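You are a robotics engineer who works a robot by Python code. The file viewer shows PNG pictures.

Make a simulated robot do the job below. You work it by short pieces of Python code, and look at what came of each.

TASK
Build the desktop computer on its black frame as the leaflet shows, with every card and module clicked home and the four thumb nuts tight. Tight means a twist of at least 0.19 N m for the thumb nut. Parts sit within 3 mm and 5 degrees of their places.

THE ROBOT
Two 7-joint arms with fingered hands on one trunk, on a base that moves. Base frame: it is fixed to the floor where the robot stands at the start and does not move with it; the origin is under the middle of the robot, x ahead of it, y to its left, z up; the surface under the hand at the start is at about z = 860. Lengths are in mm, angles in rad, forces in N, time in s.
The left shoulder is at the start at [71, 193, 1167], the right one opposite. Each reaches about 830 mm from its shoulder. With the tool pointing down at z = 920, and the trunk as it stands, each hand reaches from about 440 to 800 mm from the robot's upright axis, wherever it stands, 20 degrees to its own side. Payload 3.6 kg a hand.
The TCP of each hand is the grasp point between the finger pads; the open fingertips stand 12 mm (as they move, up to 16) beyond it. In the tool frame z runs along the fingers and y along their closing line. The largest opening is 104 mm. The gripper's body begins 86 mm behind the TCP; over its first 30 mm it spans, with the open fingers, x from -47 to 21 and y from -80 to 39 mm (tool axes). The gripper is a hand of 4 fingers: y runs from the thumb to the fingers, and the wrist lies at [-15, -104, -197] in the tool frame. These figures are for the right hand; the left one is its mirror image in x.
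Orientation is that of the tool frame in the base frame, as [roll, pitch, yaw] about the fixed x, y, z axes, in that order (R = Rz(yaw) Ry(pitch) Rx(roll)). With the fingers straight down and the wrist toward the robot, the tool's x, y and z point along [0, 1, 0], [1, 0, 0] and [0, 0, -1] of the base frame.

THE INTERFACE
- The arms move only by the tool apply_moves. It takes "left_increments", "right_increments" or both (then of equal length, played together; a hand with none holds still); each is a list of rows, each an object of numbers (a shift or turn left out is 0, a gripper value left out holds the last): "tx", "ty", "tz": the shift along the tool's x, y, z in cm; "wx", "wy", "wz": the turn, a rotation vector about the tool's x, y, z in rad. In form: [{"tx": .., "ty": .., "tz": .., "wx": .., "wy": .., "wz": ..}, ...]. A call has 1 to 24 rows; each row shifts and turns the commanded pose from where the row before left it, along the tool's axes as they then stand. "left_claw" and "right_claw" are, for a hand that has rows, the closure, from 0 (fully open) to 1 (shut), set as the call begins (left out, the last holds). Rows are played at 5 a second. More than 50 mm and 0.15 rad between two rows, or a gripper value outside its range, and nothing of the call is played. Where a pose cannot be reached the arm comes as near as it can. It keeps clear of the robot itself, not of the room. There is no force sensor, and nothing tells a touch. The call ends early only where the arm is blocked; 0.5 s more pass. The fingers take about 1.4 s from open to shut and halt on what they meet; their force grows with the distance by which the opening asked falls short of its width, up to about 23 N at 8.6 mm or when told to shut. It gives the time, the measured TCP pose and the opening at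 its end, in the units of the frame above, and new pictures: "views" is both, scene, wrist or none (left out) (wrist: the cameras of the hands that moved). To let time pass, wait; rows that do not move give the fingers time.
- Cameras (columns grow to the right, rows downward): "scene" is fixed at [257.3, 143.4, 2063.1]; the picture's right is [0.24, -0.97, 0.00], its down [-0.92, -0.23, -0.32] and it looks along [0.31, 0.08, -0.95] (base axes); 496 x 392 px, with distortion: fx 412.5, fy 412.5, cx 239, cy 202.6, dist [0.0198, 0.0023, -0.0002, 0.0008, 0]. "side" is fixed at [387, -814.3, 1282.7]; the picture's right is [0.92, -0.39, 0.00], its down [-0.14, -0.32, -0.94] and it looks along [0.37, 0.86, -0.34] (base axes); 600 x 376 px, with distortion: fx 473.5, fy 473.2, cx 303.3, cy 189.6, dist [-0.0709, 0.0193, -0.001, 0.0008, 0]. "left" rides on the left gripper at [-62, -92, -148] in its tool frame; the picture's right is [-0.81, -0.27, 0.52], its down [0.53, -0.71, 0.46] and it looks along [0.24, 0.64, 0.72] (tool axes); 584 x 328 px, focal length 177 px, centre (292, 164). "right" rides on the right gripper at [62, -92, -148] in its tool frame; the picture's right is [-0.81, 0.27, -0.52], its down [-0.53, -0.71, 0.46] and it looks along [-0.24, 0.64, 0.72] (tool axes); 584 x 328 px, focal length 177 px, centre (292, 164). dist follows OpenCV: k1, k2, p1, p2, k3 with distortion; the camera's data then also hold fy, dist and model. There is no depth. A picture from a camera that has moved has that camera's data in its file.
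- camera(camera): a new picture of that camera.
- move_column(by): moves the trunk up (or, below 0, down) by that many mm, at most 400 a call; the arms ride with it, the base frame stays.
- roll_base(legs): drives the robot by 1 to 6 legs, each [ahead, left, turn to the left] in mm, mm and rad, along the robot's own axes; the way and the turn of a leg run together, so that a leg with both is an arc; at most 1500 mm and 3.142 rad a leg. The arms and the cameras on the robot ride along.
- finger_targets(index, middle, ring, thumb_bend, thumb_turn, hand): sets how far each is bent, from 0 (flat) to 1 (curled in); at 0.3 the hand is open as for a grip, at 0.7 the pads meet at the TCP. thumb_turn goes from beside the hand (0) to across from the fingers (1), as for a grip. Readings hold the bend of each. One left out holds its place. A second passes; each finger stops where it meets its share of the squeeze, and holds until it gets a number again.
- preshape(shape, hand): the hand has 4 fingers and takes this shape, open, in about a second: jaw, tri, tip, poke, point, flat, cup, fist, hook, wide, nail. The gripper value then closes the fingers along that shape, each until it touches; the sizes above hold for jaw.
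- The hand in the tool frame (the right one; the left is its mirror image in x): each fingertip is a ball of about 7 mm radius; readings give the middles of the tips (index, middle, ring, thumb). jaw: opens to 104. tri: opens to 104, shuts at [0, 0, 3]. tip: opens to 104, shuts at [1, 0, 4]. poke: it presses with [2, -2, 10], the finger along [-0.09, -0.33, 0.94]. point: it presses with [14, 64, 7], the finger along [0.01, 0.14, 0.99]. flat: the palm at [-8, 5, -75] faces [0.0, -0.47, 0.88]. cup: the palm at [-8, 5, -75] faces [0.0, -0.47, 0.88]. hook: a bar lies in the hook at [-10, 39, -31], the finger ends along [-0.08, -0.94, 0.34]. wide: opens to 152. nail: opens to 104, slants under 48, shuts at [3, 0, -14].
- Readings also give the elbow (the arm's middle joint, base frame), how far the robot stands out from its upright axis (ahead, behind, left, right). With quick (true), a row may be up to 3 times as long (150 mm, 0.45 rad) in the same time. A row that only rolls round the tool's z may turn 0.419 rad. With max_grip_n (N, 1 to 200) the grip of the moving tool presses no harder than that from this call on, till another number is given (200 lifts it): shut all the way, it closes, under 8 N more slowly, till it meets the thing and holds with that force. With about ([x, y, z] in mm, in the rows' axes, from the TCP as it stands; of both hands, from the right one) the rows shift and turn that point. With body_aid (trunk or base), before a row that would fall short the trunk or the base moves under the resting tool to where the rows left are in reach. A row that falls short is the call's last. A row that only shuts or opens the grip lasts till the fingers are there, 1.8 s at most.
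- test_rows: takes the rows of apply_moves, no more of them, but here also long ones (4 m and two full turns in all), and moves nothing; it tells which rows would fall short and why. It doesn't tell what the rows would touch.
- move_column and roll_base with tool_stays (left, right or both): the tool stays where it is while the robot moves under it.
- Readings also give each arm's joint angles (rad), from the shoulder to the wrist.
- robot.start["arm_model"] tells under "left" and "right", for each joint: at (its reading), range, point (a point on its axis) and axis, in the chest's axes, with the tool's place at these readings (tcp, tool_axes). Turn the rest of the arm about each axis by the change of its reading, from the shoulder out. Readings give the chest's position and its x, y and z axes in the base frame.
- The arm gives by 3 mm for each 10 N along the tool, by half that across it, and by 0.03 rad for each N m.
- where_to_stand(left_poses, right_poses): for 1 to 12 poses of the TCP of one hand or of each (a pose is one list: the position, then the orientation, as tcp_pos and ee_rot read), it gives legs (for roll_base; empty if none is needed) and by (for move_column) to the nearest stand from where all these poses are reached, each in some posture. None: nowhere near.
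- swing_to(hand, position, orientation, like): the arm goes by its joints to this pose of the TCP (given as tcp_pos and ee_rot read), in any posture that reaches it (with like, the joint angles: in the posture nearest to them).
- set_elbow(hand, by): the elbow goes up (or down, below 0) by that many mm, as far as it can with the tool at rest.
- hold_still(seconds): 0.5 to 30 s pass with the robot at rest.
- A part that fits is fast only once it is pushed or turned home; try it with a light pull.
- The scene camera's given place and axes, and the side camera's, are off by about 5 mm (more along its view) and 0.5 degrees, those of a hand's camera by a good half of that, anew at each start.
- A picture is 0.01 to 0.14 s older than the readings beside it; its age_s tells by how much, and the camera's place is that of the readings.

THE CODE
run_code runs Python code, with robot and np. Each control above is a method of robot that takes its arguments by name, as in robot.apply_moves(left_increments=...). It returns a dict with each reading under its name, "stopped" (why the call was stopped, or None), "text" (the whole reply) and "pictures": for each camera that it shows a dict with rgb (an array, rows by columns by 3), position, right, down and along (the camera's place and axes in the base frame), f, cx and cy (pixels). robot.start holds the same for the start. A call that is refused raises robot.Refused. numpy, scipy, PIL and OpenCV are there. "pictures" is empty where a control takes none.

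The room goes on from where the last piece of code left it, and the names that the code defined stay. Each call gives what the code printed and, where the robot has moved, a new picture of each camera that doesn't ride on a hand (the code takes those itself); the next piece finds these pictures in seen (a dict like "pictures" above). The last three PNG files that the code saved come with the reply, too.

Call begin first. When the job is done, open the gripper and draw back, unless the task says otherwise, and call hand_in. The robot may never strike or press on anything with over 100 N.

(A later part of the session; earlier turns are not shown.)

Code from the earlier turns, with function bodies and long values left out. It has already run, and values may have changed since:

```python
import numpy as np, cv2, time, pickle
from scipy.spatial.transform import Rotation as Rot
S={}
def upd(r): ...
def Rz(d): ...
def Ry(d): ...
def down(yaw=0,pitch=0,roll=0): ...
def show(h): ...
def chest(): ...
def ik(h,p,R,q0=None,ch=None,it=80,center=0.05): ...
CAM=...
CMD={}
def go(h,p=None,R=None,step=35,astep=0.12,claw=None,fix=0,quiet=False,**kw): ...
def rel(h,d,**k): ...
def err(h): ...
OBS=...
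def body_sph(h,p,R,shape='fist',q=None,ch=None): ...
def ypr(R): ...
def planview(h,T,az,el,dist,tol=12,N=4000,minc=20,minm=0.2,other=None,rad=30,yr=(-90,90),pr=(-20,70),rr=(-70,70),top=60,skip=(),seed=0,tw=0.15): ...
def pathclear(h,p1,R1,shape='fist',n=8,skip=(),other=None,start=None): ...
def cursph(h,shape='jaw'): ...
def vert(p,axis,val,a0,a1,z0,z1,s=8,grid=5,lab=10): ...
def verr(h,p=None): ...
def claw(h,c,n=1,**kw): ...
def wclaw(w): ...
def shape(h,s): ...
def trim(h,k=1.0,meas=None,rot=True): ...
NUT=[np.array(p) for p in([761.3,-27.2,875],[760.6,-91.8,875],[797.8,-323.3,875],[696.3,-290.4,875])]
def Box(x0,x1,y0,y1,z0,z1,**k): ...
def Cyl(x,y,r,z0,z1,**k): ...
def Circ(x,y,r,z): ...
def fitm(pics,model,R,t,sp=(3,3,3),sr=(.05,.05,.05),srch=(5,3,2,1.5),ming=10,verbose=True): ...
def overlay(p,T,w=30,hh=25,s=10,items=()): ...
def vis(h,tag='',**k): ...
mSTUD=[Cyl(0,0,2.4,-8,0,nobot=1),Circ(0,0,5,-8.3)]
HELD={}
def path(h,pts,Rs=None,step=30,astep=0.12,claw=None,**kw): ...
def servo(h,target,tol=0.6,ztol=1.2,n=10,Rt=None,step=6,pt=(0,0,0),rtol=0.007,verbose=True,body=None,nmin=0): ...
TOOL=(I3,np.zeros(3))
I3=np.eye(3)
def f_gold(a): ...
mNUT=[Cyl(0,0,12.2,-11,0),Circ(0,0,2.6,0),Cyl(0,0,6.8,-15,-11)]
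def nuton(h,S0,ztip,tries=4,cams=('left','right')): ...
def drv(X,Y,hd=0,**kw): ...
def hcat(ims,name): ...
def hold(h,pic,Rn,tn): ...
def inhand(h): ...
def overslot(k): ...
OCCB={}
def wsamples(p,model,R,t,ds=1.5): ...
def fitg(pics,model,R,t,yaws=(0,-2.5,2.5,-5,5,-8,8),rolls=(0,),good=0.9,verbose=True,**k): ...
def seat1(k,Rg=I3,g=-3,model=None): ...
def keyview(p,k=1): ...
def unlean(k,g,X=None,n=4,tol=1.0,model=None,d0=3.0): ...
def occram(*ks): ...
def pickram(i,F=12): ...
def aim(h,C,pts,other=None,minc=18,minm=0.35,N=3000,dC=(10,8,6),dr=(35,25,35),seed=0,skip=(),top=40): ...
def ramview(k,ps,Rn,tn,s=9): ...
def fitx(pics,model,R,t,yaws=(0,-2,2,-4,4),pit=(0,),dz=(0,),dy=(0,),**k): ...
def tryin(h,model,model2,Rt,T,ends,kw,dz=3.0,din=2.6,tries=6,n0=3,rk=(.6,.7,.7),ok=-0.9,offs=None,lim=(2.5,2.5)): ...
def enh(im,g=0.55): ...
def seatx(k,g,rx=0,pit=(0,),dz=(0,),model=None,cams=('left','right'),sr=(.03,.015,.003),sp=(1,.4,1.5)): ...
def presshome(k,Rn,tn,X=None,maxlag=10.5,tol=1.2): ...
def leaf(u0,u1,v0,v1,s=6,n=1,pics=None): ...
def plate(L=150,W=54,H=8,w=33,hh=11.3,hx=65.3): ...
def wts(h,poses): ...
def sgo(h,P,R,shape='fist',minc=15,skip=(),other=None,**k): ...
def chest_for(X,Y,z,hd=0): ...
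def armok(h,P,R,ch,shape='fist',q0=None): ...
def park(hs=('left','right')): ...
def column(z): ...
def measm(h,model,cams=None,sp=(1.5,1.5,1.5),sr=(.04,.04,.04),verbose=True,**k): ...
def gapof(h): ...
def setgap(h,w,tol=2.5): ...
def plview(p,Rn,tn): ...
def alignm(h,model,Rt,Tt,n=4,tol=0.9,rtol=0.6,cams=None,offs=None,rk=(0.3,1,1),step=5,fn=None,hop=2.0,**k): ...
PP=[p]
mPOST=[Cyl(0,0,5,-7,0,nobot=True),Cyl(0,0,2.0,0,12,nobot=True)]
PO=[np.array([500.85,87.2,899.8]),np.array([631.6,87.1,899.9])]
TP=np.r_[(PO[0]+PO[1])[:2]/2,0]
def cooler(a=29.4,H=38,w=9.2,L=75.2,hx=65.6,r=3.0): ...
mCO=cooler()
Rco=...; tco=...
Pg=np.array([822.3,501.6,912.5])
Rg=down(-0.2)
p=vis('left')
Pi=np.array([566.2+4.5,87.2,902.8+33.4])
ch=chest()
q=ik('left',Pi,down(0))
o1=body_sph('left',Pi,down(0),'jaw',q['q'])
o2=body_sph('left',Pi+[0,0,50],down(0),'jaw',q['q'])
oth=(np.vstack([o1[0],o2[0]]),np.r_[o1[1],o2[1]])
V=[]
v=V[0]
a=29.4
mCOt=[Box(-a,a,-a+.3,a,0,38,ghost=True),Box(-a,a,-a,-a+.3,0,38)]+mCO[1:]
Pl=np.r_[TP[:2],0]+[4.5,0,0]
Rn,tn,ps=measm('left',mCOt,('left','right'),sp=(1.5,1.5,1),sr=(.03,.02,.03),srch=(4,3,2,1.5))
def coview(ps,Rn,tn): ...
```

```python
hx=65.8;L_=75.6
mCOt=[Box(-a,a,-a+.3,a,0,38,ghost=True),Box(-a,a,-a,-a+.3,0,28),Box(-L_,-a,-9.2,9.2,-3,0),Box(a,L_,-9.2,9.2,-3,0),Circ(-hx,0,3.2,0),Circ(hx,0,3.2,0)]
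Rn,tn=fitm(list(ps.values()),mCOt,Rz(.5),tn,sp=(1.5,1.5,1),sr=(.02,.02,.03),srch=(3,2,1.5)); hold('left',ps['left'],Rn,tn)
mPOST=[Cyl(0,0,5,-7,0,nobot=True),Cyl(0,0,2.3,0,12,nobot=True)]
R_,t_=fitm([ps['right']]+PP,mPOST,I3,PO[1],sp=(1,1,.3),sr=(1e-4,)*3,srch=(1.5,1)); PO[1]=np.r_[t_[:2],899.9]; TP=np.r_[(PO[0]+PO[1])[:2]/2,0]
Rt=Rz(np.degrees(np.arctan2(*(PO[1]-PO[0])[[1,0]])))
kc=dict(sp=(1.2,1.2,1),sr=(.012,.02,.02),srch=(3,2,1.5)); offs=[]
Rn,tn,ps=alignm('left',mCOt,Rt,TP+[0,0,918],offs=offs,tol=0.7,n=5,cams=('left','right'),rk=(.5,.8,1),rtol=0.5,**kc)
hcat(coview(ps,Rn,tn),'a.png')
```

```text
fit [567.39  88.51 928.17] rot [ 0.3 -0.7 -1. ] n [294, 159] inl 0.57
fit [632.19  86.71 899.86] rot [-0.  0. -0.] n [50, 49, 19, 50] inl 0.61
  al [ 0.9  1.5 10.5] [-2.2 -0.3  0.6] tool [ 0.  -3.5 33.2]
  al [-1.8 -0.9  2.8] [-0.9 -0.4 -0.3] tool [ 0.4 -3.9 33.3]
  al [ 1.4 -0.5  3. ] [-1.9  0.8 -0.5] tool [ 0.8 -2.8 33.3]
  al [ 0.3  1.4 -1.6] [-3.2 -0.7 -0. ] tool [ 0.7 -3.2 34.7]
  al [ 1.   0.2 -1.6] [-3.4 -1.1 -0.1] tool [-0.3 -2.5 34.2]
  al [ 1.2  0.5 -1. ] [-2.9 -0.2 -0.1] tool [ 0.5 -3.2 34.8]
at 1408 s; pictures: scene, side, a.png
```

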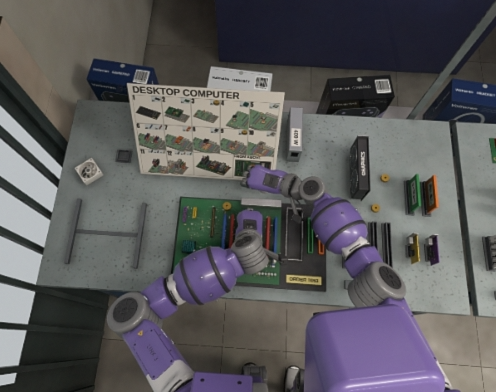

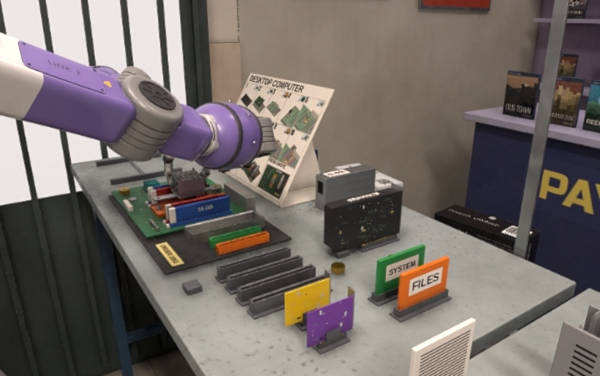

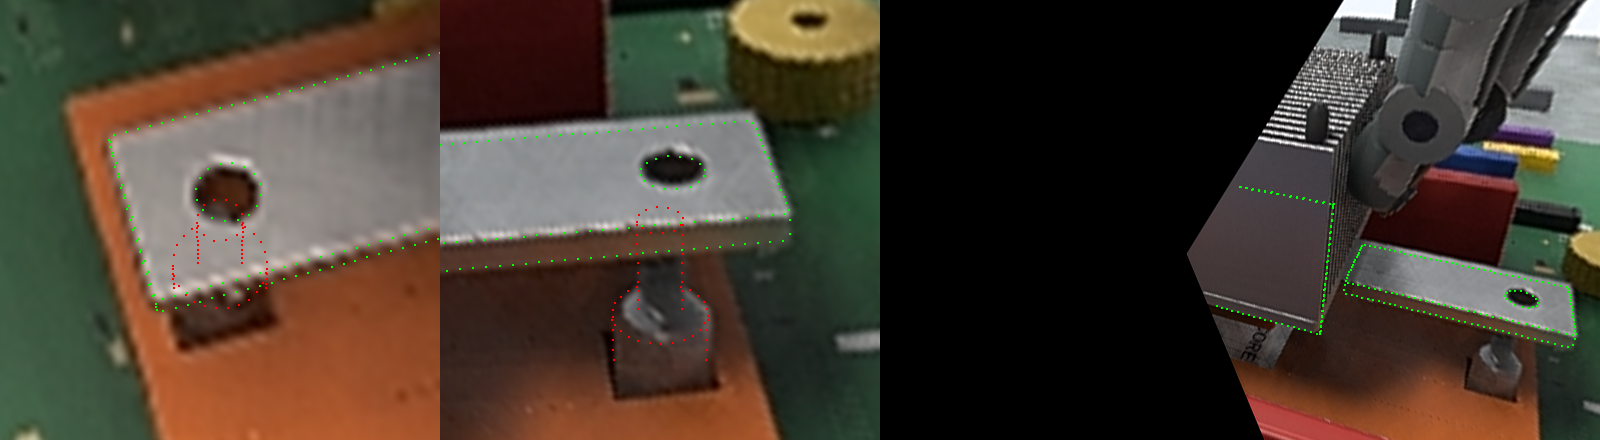

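```python
print(ypr(CMD['left'][1]))
y_,p_,r_=ypr(CMD['left'][1]); Rc=down(y_,p_,0.0); a_=HELD['left'][1]; Pc=CMD['left'][0]+CMD['left'][1]@a_-Rc@a_
go('left',Pc+[0,0,2],Rc,step=4,quiet=True)
Rh=Rc.T@Rt; HELD['left']=(Rh,np.array([0.3,-3.3,33.6]))
kc=dict(sp=(1.2,1.2,1),sr=(.003,.02,.02),srch=(3,2,1.5)); offs=[]
Rn,tn,ps=alignm('left',mCOt,Rt,TP+[0,0,918],offs=offs,tol=0.5,n=4,cams=('left','right'),rk=(0,.8,1),rtol=0.5,**kc)
print(ypr(CMD['left'][1]))
Pc=TP+[0,0,911.5]-np.mean(offs,0)-CMD['left'][1]@HELD['left'][1]; path('left',[Pc+[0,0,6],Pc],step=2.5)
Rn,tn,ps=measm('left',mCOt,('left','right'),**kc); print(tn-TP,err('left'),HELD['left'][1])
hcat(coview(ps,Rn,tn),'a.png')
```

```text
[-0.2 -0.6  3.8]
  al [0.4 0.8 0.8] [ 0.4 -0.7  0. ] tool [-0.4 -2.  34.2]
  al [ 0.8  0.2 -0.1] [ 0.5 -0.   0.3] tool [-0.9 -2.6 34.5]
  al [0.2 0.3 0.8] [ 0.3 -0.2 -0.1] tool [ 0.3 -2.4 35.7]
[-0.4 -1.2 -0. ]
fit [566.7   87.14 913.56] rot [ 0.1 -0.7  0.4] n [280, 167] inl 0.56
[  0.18200534   0.18677578 913.56018179] [ 0.9  1.4  2.7  7.  -3.3  1.4] [ 0.36521104 -2.67262557 35.54514044]
at 1411 s; pictures: scene, side, a.png
```

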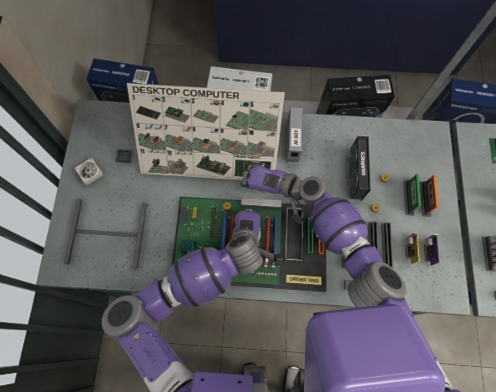

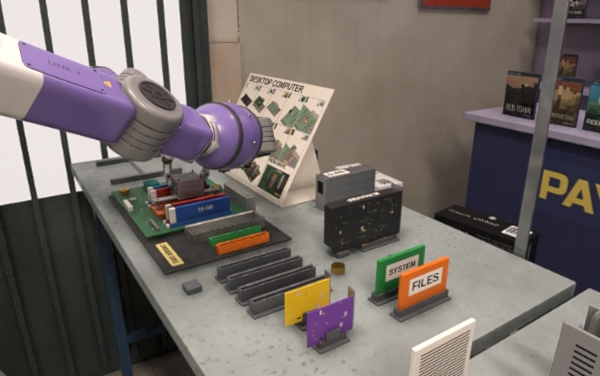

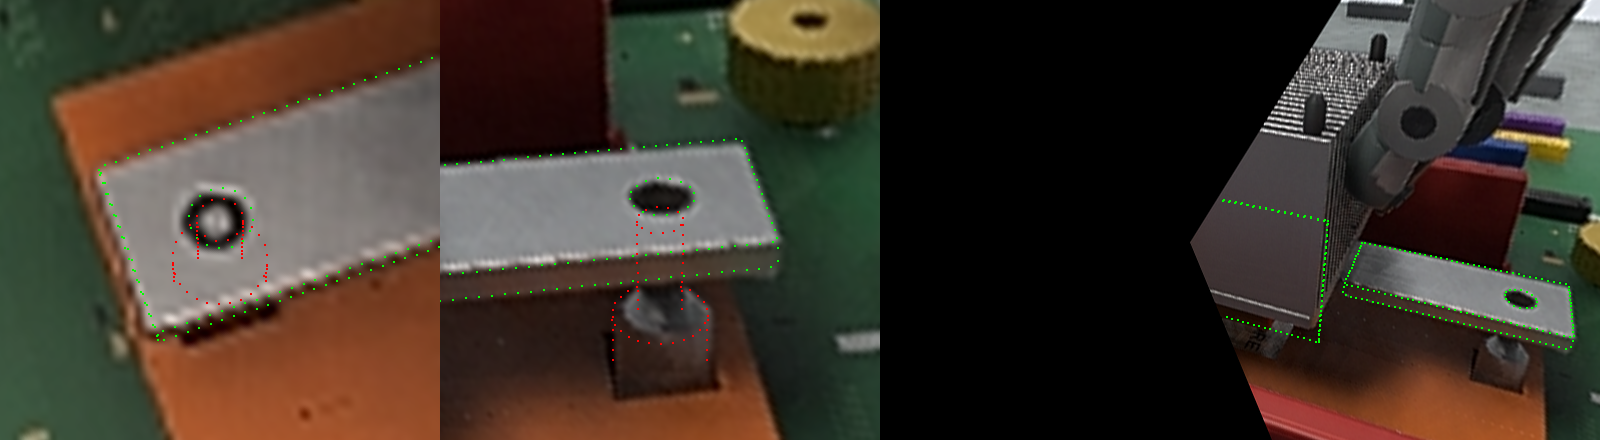

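```python
z0=CMD['left'][0][2]-911.5
for i in range(6):
    rel('left',[0,0,-2.6],step=3,quiet=True)
    Rn,tn,ps=measm('left',mCOt,('left','right'),verbose=False,**kc); lag=tn[2]-(CMD['left'][0][2]-z0); print((tn-TP).round(1),Rot.from_matrix(Rn).as_rotvec(degrees=True).round(1),round(lag,1),err('left')[:3])
    if lag>3.2: break
hcat(coview(ps,Rn,tn),'a.png')
```

```text
[ -2.   -0.8 913.4] [ 0.5 -1.7 -0.6] 4.5 [-0.2 -0.   3.2]
at 1412 s; pictures: scene, side, a.png
```

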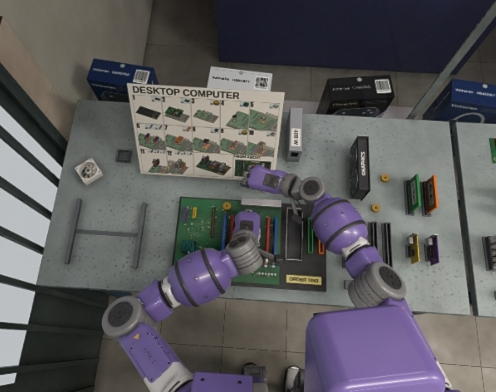

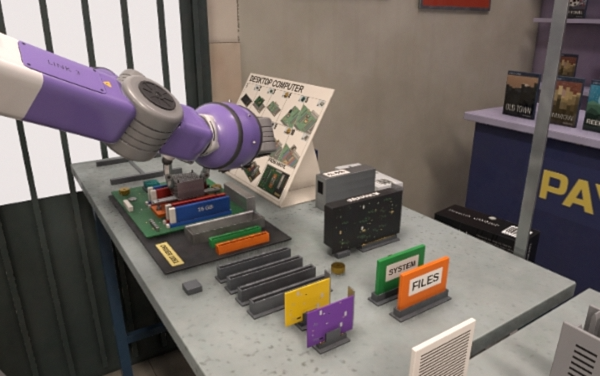

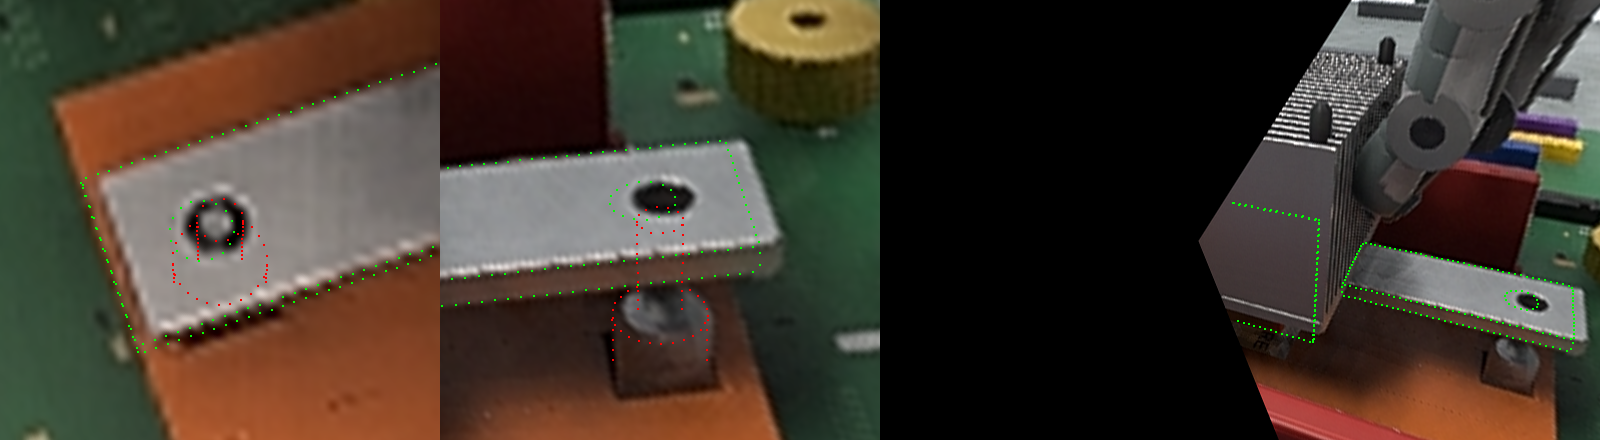

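```python
def about(h,C,dR,d=(0,0,0),step=3):
    P,R=CMD[h]; C=np.array(C,float); go(h,C+dR@(P-C)+d,dR@R,step=step,quiet=True)
def rearz():
    p=vis('right'); return p,overlay(p,PO[1]+[0,0,10],16,14,14,[(mPOST,I3,PO[1])])
Cf=PO[0]+[0,0,12]; ims=[]
about('left',Cf,Rz(0.8),(0,0,1.0)); print(err('left')); ims.append(rearz()[1])
about('left',Cf,Rz(0.7)); print(err('left')); ims.append(rearz()[1])
p=vis('left'); ims.append(overlay(p,PO[0]+[0,0,10],16,14,14,[(mPOST,I3,PO[0])]))
hcat(ims,'a.png')
```

```text
[ 0.5  1.1  2.7  3.1 -5.2 -1.6]
[ 0.6  1.2  0.9  5.1 -3.1  0.2]
at 1413 s; pictures: scene, side, a.png
```

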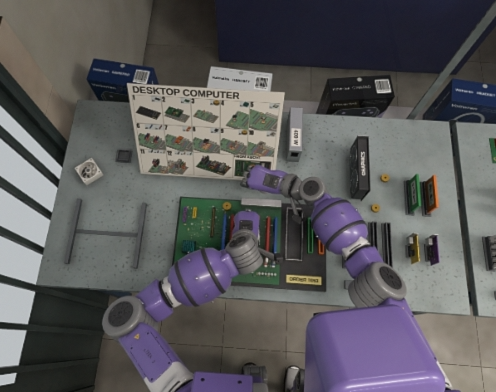

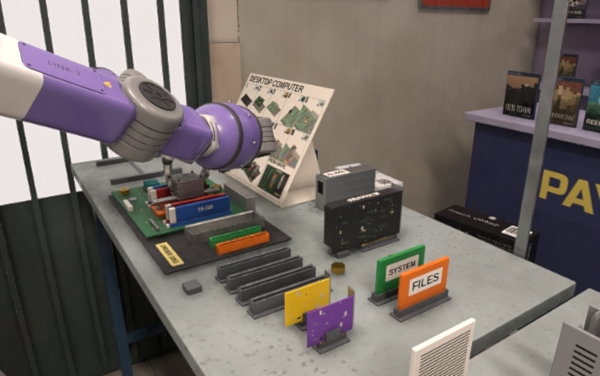

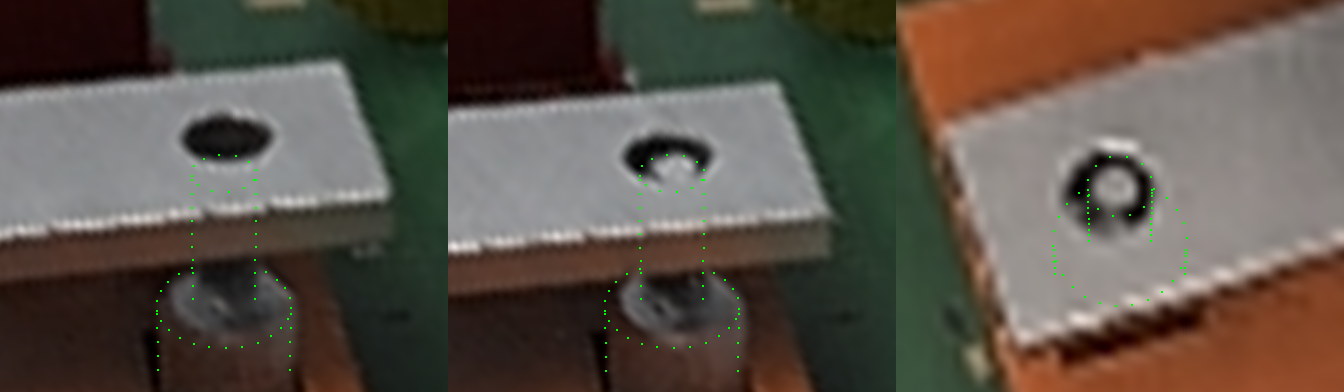

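```python
P,R=vis('left')['tool']; HELD['left']=(R.T@Rt,R.T@(TP+[0,0,911.5]-P)); kc2=dict(sp=(.4,.4,2),sr=(.01,.02,.004),srch=(3,2,1.5))
for i in range(7):
    rel('left',[0,0,-2.4],step=3,quiet=True)
    ps={c:vis(c) for c in('left','right')}; P,R=ps['left']['tool']; g=(P+R@HELD['left'][1])[2]
    Rn,tn=fitm(list(ps.values()),mCOt,Rt,TP+[0,0,g],verbose=False,**kc2); print((tn-TP).round(1),Rot.from_matrix(Rn).as_rotvec(degrees=True).round(1),round(g,1),err('left')[:3])
    if err('left')[2]>4: break
hcat(coview(ps,Rn,tn),'a.png')
```

```text
[  0.3   0.3 910.1] [-0.3  0.   0.3] 908.5 [0.1 1.  1.5]
[  0.3   0.3 906. ] [-0.1  0.7 -0.1] 905.8 [2.3 1.7 0.4]
[  0.4   0.7 902.7] [-0.2  0.5 -0.1] 902.4 [1.  1.9 0. ]
[  0.4   0.5 902.4] [-0.1  0.4  0.1] 902.2 [0.7 1.1 1.5]
[  0.5   0.7 900.9] [-0.4  0.4  0. ] 901.6 [0.8 0.6 3.4]
[  0.5   0.7 900.6] [-0.5  0.3  0.1] 901.0 [1.5 1.2 5.3]
at 1416 s; pictures: scene, side, a.png
```

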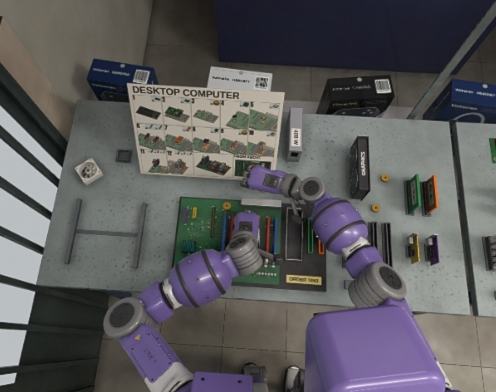

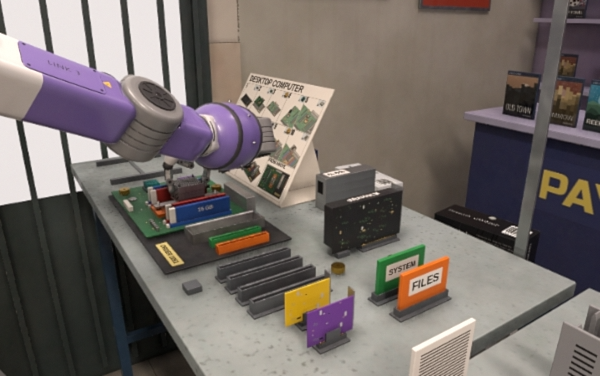

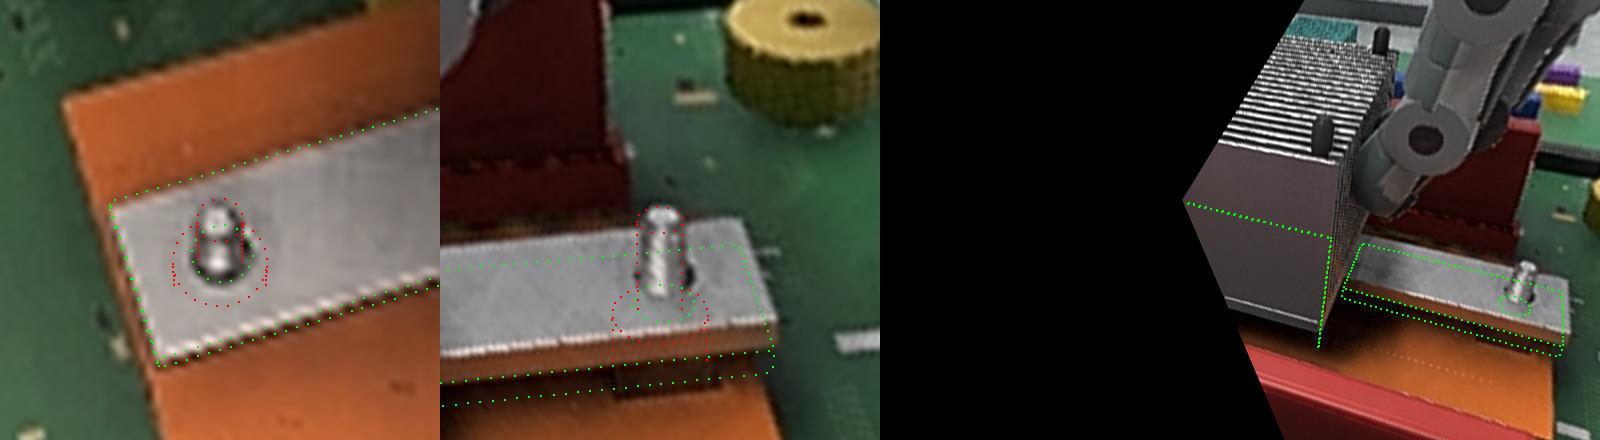

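```python
rel('left',[0.8,1,4.5],quiet=True); claw('left',wclaw(72)); rel('left',[0,0,45],step=10,quiet=True)
ps={c:vis(c) for c in('left','right')}
mBAR=[dict(mCO[0],ghost=True)]+mCOt[2:4]
Rn,tn=fitm(list(ps.values()),mBAR,Rt,TP+[0,0,903.5],sp=(.6,.6,1),sr=(.01,.02,.006),srch=(2,1.5,1))
hcat(coview(ps,Rn,tn),'a.png'); overlay(ps['left'],tn+[0,0,10],80,85,5,[(mCO,Rn,tn)]).save('b.png')
print(mNUT,mSTUD,NUT)
```

```text
fit [566.84  87.1  903.57] rot [-0.  -0.7 -0.2] n [189, 111] inl 0.72
[{'t': 'cyl', 'c': array([0., 0.]), 'r': 12.2, 'z0': -11, 'z1': 0}, {'t': 'circ', 'c': array([0., 0.]), 'r': 2.6, 'z': 0}, {'t': 'cyl', 'c': array([0., 0.]), 'r': 6.8, 'z0': -15, 'z1': -11}] [{'nobot': 1, 't': 'cyl', 'c': array([0., 0.]), 'r': 2.4, 'z0': -8, 'z1': 0}, {'t': 'circ', 'c': array([0., 0.]), 'r': 5, 'z': -8.3}] [array([761.3, -27.2, 875. ]), array([760.6, -91.8, 875. ]), array([ 797.8, -323.3,  875. ]), array([ 696.3, -290.4,  875. ])]
at 1420 s; pictures: scene, side, a.png, b.png
```

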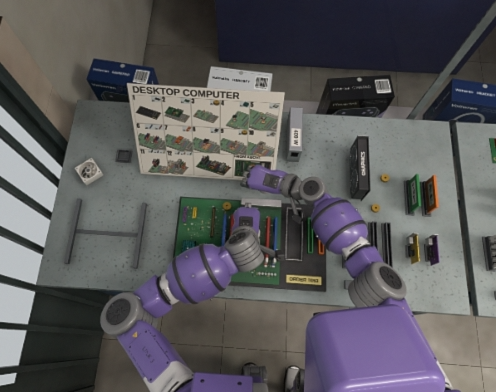

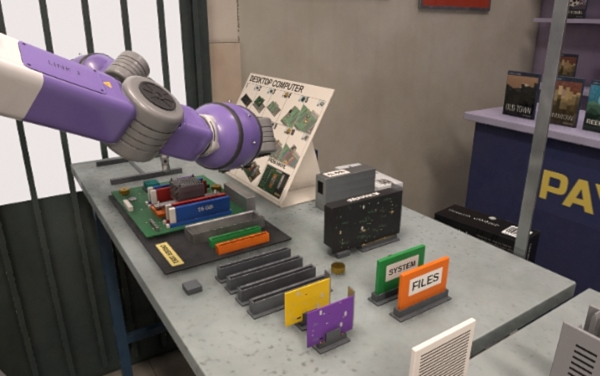

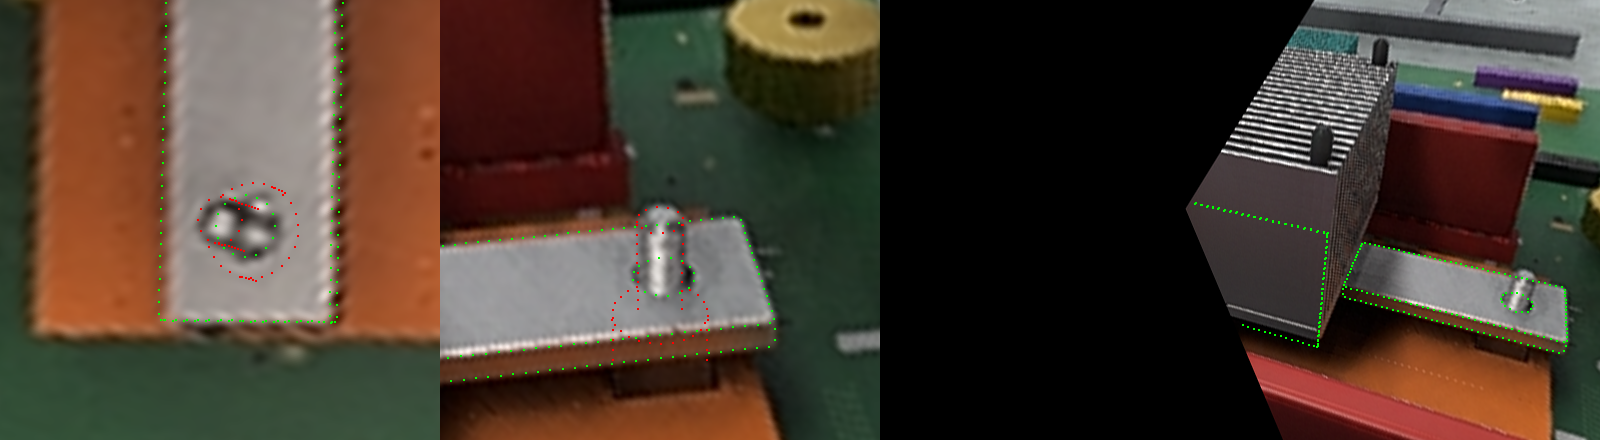

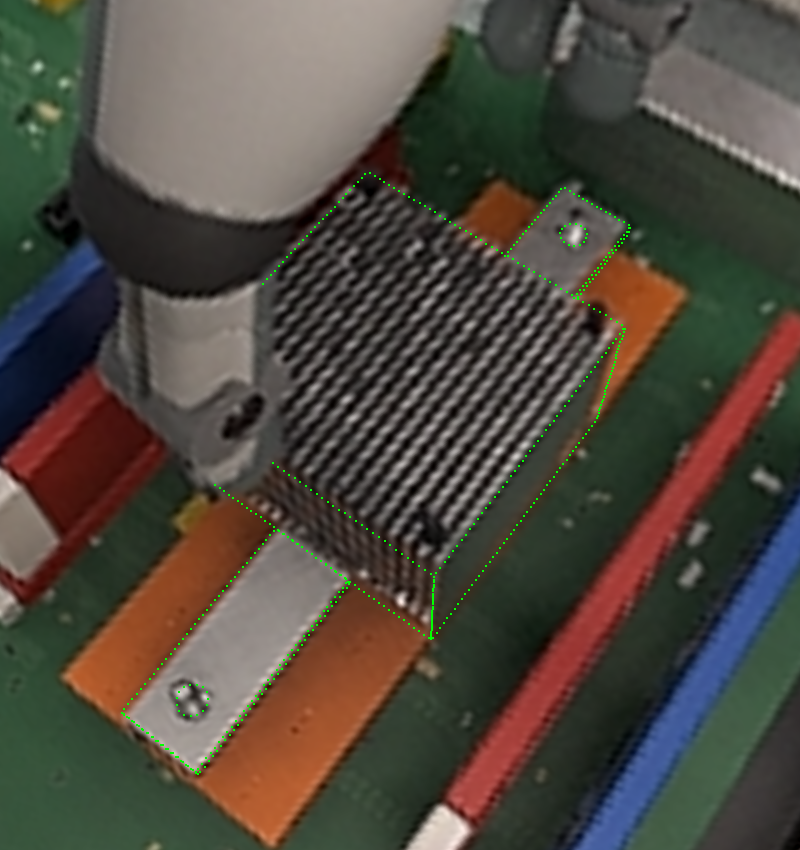

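```python
OBS['cooler']=(537,597,57,117,880,950); OCCB['cooler']=(537.4,596.2,57.7,116.5,903,941.6)
sgo('right',CMD['right'][0]+[-10,-20,70],CMD['right'][1]); sgo('right',np.array([690,-100,1040.]),down(50,10)); sgo('right',np.array([690,-290,1010.]),down(-15)); shape('right','tri')
sgo('left',np.array([560,200,1010.]),down(0,20),'jaw'); shape('left','fist')
S3=np.r_[PO[0][:2],918.4]; S4=np.r_[PO[1][:2],918.8]
os_=[body_sph('right',S3+[0,0,z],down(y,0,-10),'shut',ik('right',S3+[0,0,z],down(y,0,-10))['q']) for y in (62,88,114) for z in (0,40)]
oth=(np.vstack([o[0] for o in os_]),np.concatenate([o[1] for o in os_]))
for y in (62,88,114): print(armok('right',S3,down(y,0,-10),chest(),'shut'))
print(down(90,0,-10)@[0,0,-100])
sgo('left',np.array([540,230,985.]),down(0,50,20))
v=aim('left',[385,92,925],[S3+[0,-22,-25],S3+[0,22,-25],S3+[0,-22,28],S3+[0,22,28]],other=oth,minc=18,dC=(14,12,8))
```

```text
(np.float64(0.0), np.float64(0.45), (-3.3, 'post1'), array([ 450., -245., 1261.]), array([ 1.78,  0.05, -2.1 ,  1.75,  0.66, -0.76,  1.11]))
(np.float64(0.0), np.float64(0.45), (-4.0, 'post1'), array([ 451., -262., 1266.]), array([ 1.8 ,  0.1 , -2.12,  1.66,  1.08, -0.41,  0.32]))
(np.float64(0.0), np.float64(0.45), (-4.3, 'post1'), array([ 450., -253., 1264.]), array([ 1.79,  0.07, -2.12,  1.46, -0.98,  0.46,  2.05]))
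[-17.36481777   0.          98.4807753 ]
aim [521. 211. 943.] [ 5.9 59.3 19.3] cam [383.  89. 925.] q [ 0.34  0.91 -1.1   1.99 -1.25 -1.5   1.77] (18.3, 'ramA') ((18.3, 'ramA'), np.float64(0.33), np.float64(0.0))
at 1431 s; pictures: scene, side
```

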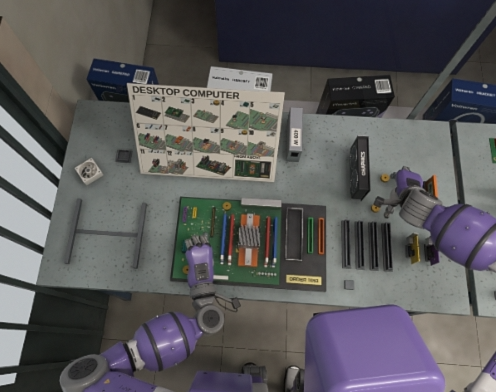

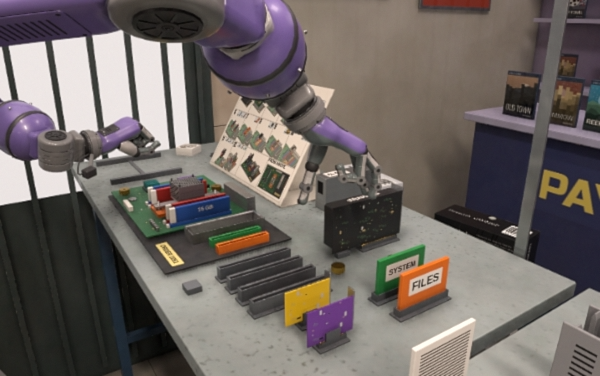

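```python
sgo('left',v[0]+[0,4,3],v[1]); pl=vis('left'); print(pl['position'].round(1),pl['n'])
vert(pl,'x',491,55,120,878,930,14,5,5).save('b.png')
ROLL=-8
def dn(y): return down(y,0,ROLL)
def picknut(h,N,yaw=0,F=10):
    sgo(h,N+[0,0,90],dn(yaw),'shut',minc=5,claw=wclaw(38)); go(h,N+[0,0,25],quiet=True,step=15); trim(h,.6)
    p=vis(h); _,t_=fitm([p],mNUT,I3,N,sp=(2,2,.01),sr=(0,0,0))
    go(h,t_+[0,0,4],step=8,quiet=True)
    servo(h,t_+Rz(yaw)@[-0.5,0.5,-0.5],body=TOOL,Rt=dn(yaw),tol=1.0,ztol=0.9,n=6,rtol=.015)
    claw(h,1,max_grip_n=F); upd(robot.hold_still(seconds=0.5)); p=vis(h); hold(h,p,I3,t_); rel(h,[0,0,40],step=8,quiet=True)
    Rn,tn,ps=measm(h,mNUT,sp=(2,2,1),sr=(.02,.02,0),feat=f_gold); print(HELD[h][1].round(1),S[h+'_width'],S[h+'_fingertips'])
    return overlay(ps[h],tn,30,25,10,[(mNUT,Rn,tn)])
print(pathclear('right',NUT[3]+[0,0,5],dn(-15),'shut',skip=('table',)))
picknut('right',NUT[3],-15).save('a.png')
```

```text
[382.9  92.2 929.1] 58
((5.4, 'gpu'), np.float64(0.45), np.float64(0.0))
fit [ 696.32 -290.54  875.  ] rot [0. 0. 0.] n [88] inl 0.86
servo 4 [-2.6  0.6  3. ] [-0.7 -1.7  0.9] [-0.5  0.4 -0.6] rot [ 0. -6. -2.]
fit [ 695.24 -290.67  910.78] rot [-0.   0.5  0. ] n [45] inl 0.44
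[-3.3  1.4  0.1] 16.3 [[9.2, 12.6, 4.3], [-10.0, 14.6, 2.7], [-24.6, -5.0, -65.9], [0.4, -17.9, 3.1]]
at 1445 s; pictures: scene, side, b.png, a.png
```

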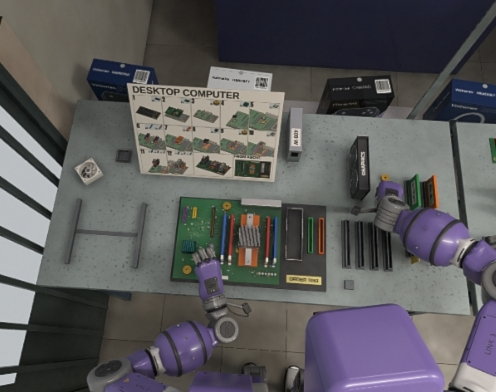

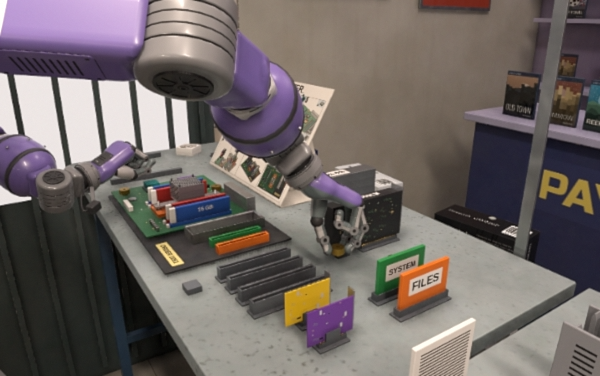

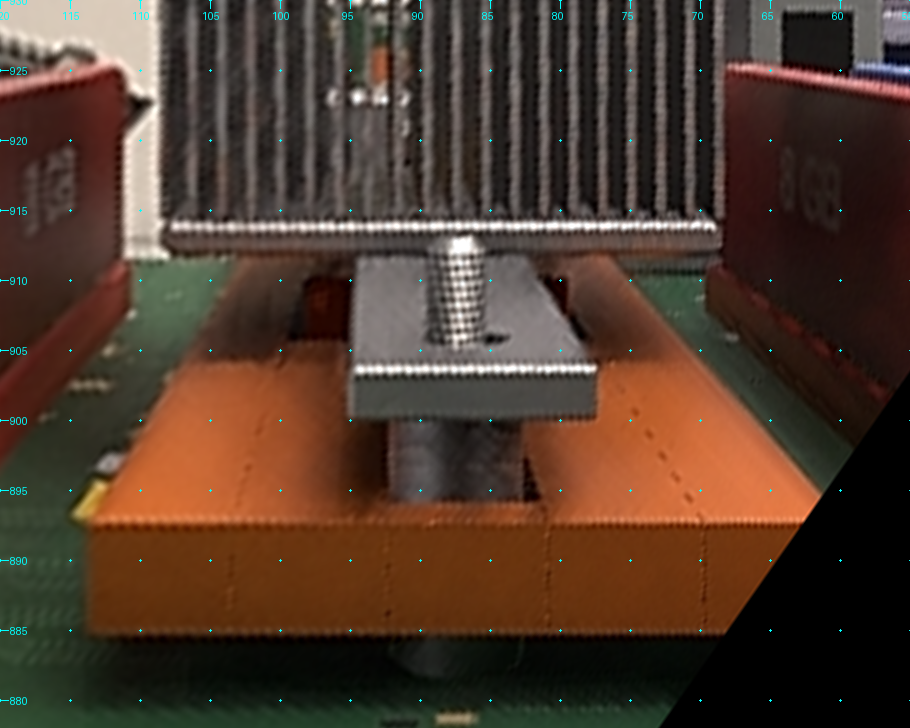

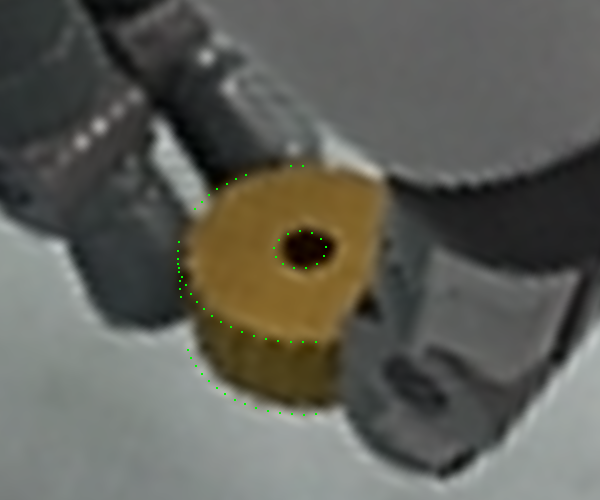

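```python
S3=np.array([500.85,87.1,918.9]); S4=np.array([632.1,86.8,918.9])
go('right',[680,-300,930],quiet=True,step=15); sgo('right',np.array([660,-300,1000.]),dn(-5),'shut',minc=10)
sgo('right',np.array([580,-100,1000.]),dn(60),'shut',other=cursph('left','fist'))
sgo('right',S3+[-3,0,60],dn(105),'shut',other=cursph('left','fist')); show('right')
r=upd(robot.set_elbow(hand='right',by=-80.0)); show('right'); trim('right',.7)
go('right',S3+[0,0,28],step=8,quiet=True)
Rn,tn,ps=measm('right',mNUT,('left','right'),sp=(2,2,1.5),sr=(.04,.04,0),feat=f_gold); print(HELD['right'][1].round(1),S['right_width'])
hcat([overlay(ps['left'],S3+[0,0,18],42,40,8,[(mNUT,Rn,tn)]),overlay(ps['right'],S3+[0,0,18],60,64,5,[(mNUT,Rn,tn)])],'a.png')
```

```text
right pos [496.7  88.  975.5] ypr [105.   -0.1  -7.8] w 14.5 q [1.84, 0.155, -1.963, 1.607, 1.826, -0.55, -0.599] elb [ 451. -279. 1279.] t 1450.7
right pos [497.   88.1 975.4] ypr [104.9  -0.1  -7.9] w 15.9 q [1.564, 0.216, -1.616, 1.611, 1.515, -0.85, -0.548] elb [ 439. -295. 1204.] t 1451.9
fit [503.9   84.92 947.05] rot [120.    2.   -1.8] n [70, 46] inl 0.57
[-1.6  1.4  0.2] 16.6
at 1454 s; pictures: scene, side, a.png
```

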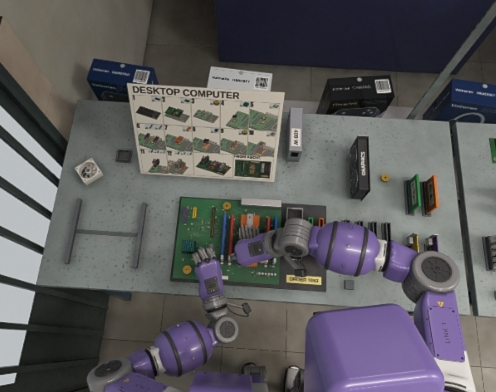

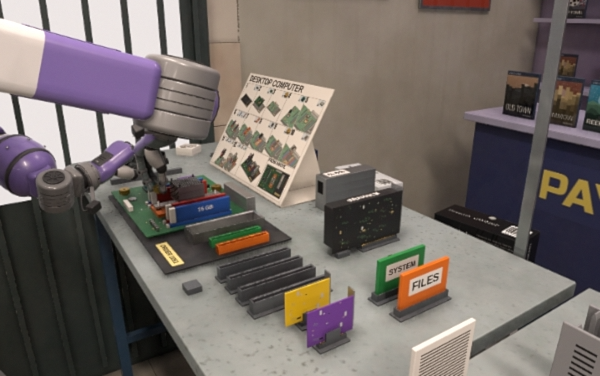

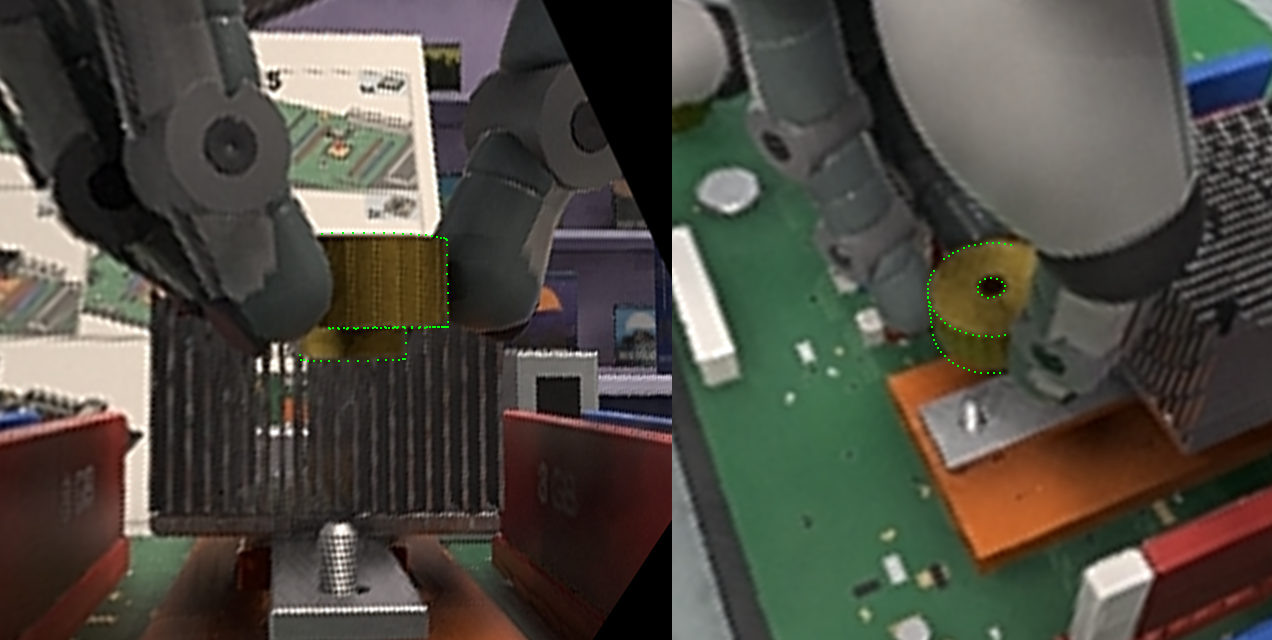

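```python
def nutstate(h='right',cams=('left','right'),S0=None,v=True,**k):
    Rn,tn,ps=measm(h,mNUT,cams,sp=(1.3,1.3,1.2),sr=(.025,.025,0),feat=f_gold,srch=(4,3,2,1.5),verbose=False,**k); b=tn+Rn@[0,0,-15]+[0,0,15]-S0
    if v: print('nut',b.round(1),'tilt',np.degrees(Rn[:2,2]).round(1),'in tool',HELD[h][1].round(1),'err',verr(h,ps[h])[:3],'w',S[h+'_width'])
    return Rn,tn,ps,b
nutstate('right',S0=S3); rel('right',[-2.5,2,-10],step=6,quiet=True)
ok,Rn,tn,ps=nuton('right',S3,8.2); print(ok)
hcat([overlay(ps['left'],S3+[0,0,5],42,32,10,[(mNUT,Rn,tn)]),overlay(ps['right'],S3+[0,0,8],60,64,5,[(mNUT,Rn,tn)])],'a.png')
```

```text
nut [ 3.7 -2.5 28.1] tilt [-3.1  0.9] in tool [-1.5  1.3  0.2] err [ 1.8 -4.   0.1] w 16.6
try 0 after 5 [ 0.2  0.5 10.4]
nut [-0.4 -0.6  6.7] tilt [-6.5  0.3] in tool [-0.9  1.1 -1.2] err [ 2.2 -2.9  0. ] w 17.1
nut [-0.7  0.1  4.4] tilt [-5.4  0.9] in tool [-1.2  1.5 -0.9] err [ 2.2 -2.6  0.4] w 17.1
True
at 1460 s; pictures: scene, side, a.png
```

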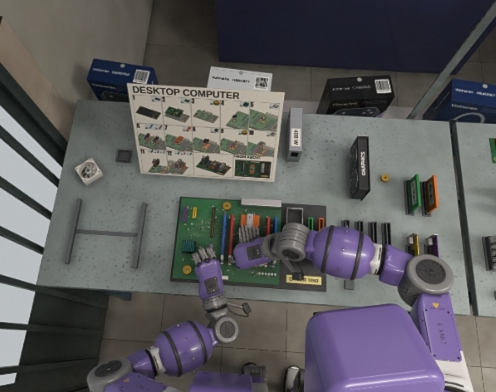

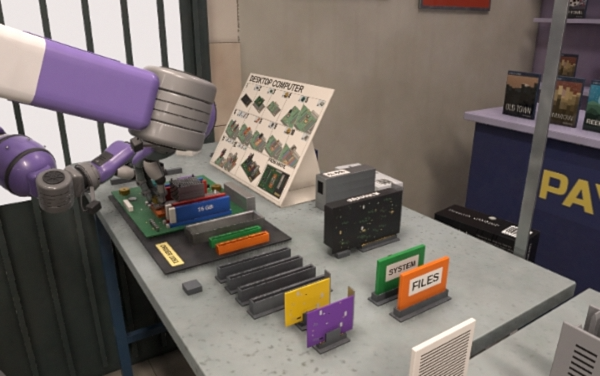

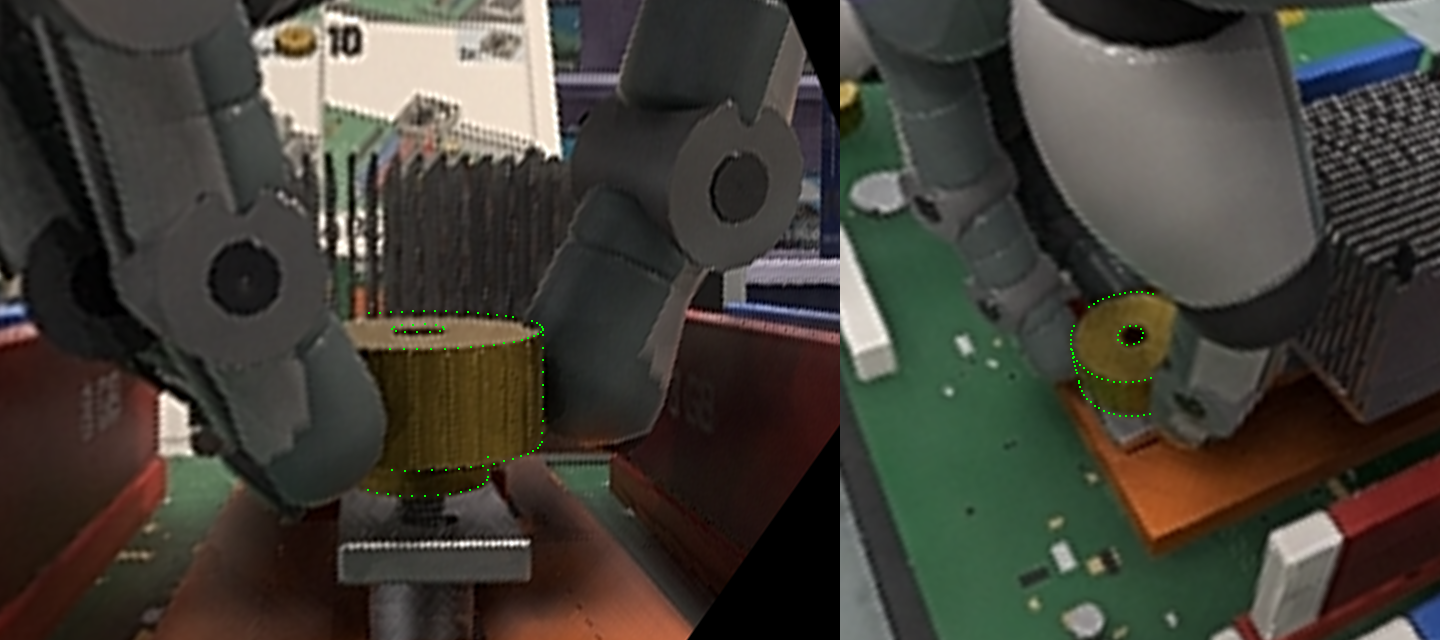

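```python
about('right',tn+[0,0,-13],Ry(4.5),(0,0,-1.0)); Rn,tn,ps,b=nutstate('right',S0=S3)
rel('right',[0,0,-2],step=2,quiet=True); Rn,tn,ps,b=nutstate('right',S0=S3); print(ypr(CMD['right'][1]))
if np.hypot(*np.degrees(Rn[:2,2]))<3.5:
    P,R=CMD['right']; C=P+R@[HELD['right'][1][0],HELD['right'][1][1],0]
    Rs=[Rz(-d)@R for d in (12,24,35)]; path('right',[C+Rz(-d)@(P-C) for d in (12,24,35)],Rs,astep=0.12)
    Rn,tn,ps,b=nutstate('right',S0=S3); show('right')
hcat([overlay(ps['left'],S3+[0,0,5],42,32,10,[(mNUT,Rn,tn)]),overlay(ps['right'],S3+[0,0,8],60,64,5,[(mNUT,Rn,tn)])],'a.png')
```

```text
nut [-0.7 -0.2  3.3] tilt [-1.1  0.6] in tool [-1.7  1.1 -0.2] err [ 1.5 -2.8  1. ] w 17.3
nut [-0.4 -0.3  1. ] tilt [-1.6  0.7] in tool [-1.6  0.  -0.2] err [ 1.5 -1.7  0.7] w 15.9
[104.9   1.1  -3.6]
nut [0.9 0.  1.9] tilt [-1.1  1.8] in tool [-0.6  0.7 -1.6] err [ 3.9 -2.1  0.2] w 16.1
right pos [500.6  87.9 919.5] ypr [69.6  0.9 -3.6] w 16.1 q [1.398, 0.222, -1.639, 1.695, 0.846, -0.864, 0.398] elb [ 422. -297. 1155.] t 1462.9
at 1463 s; pictures: scene, side, a.png
```

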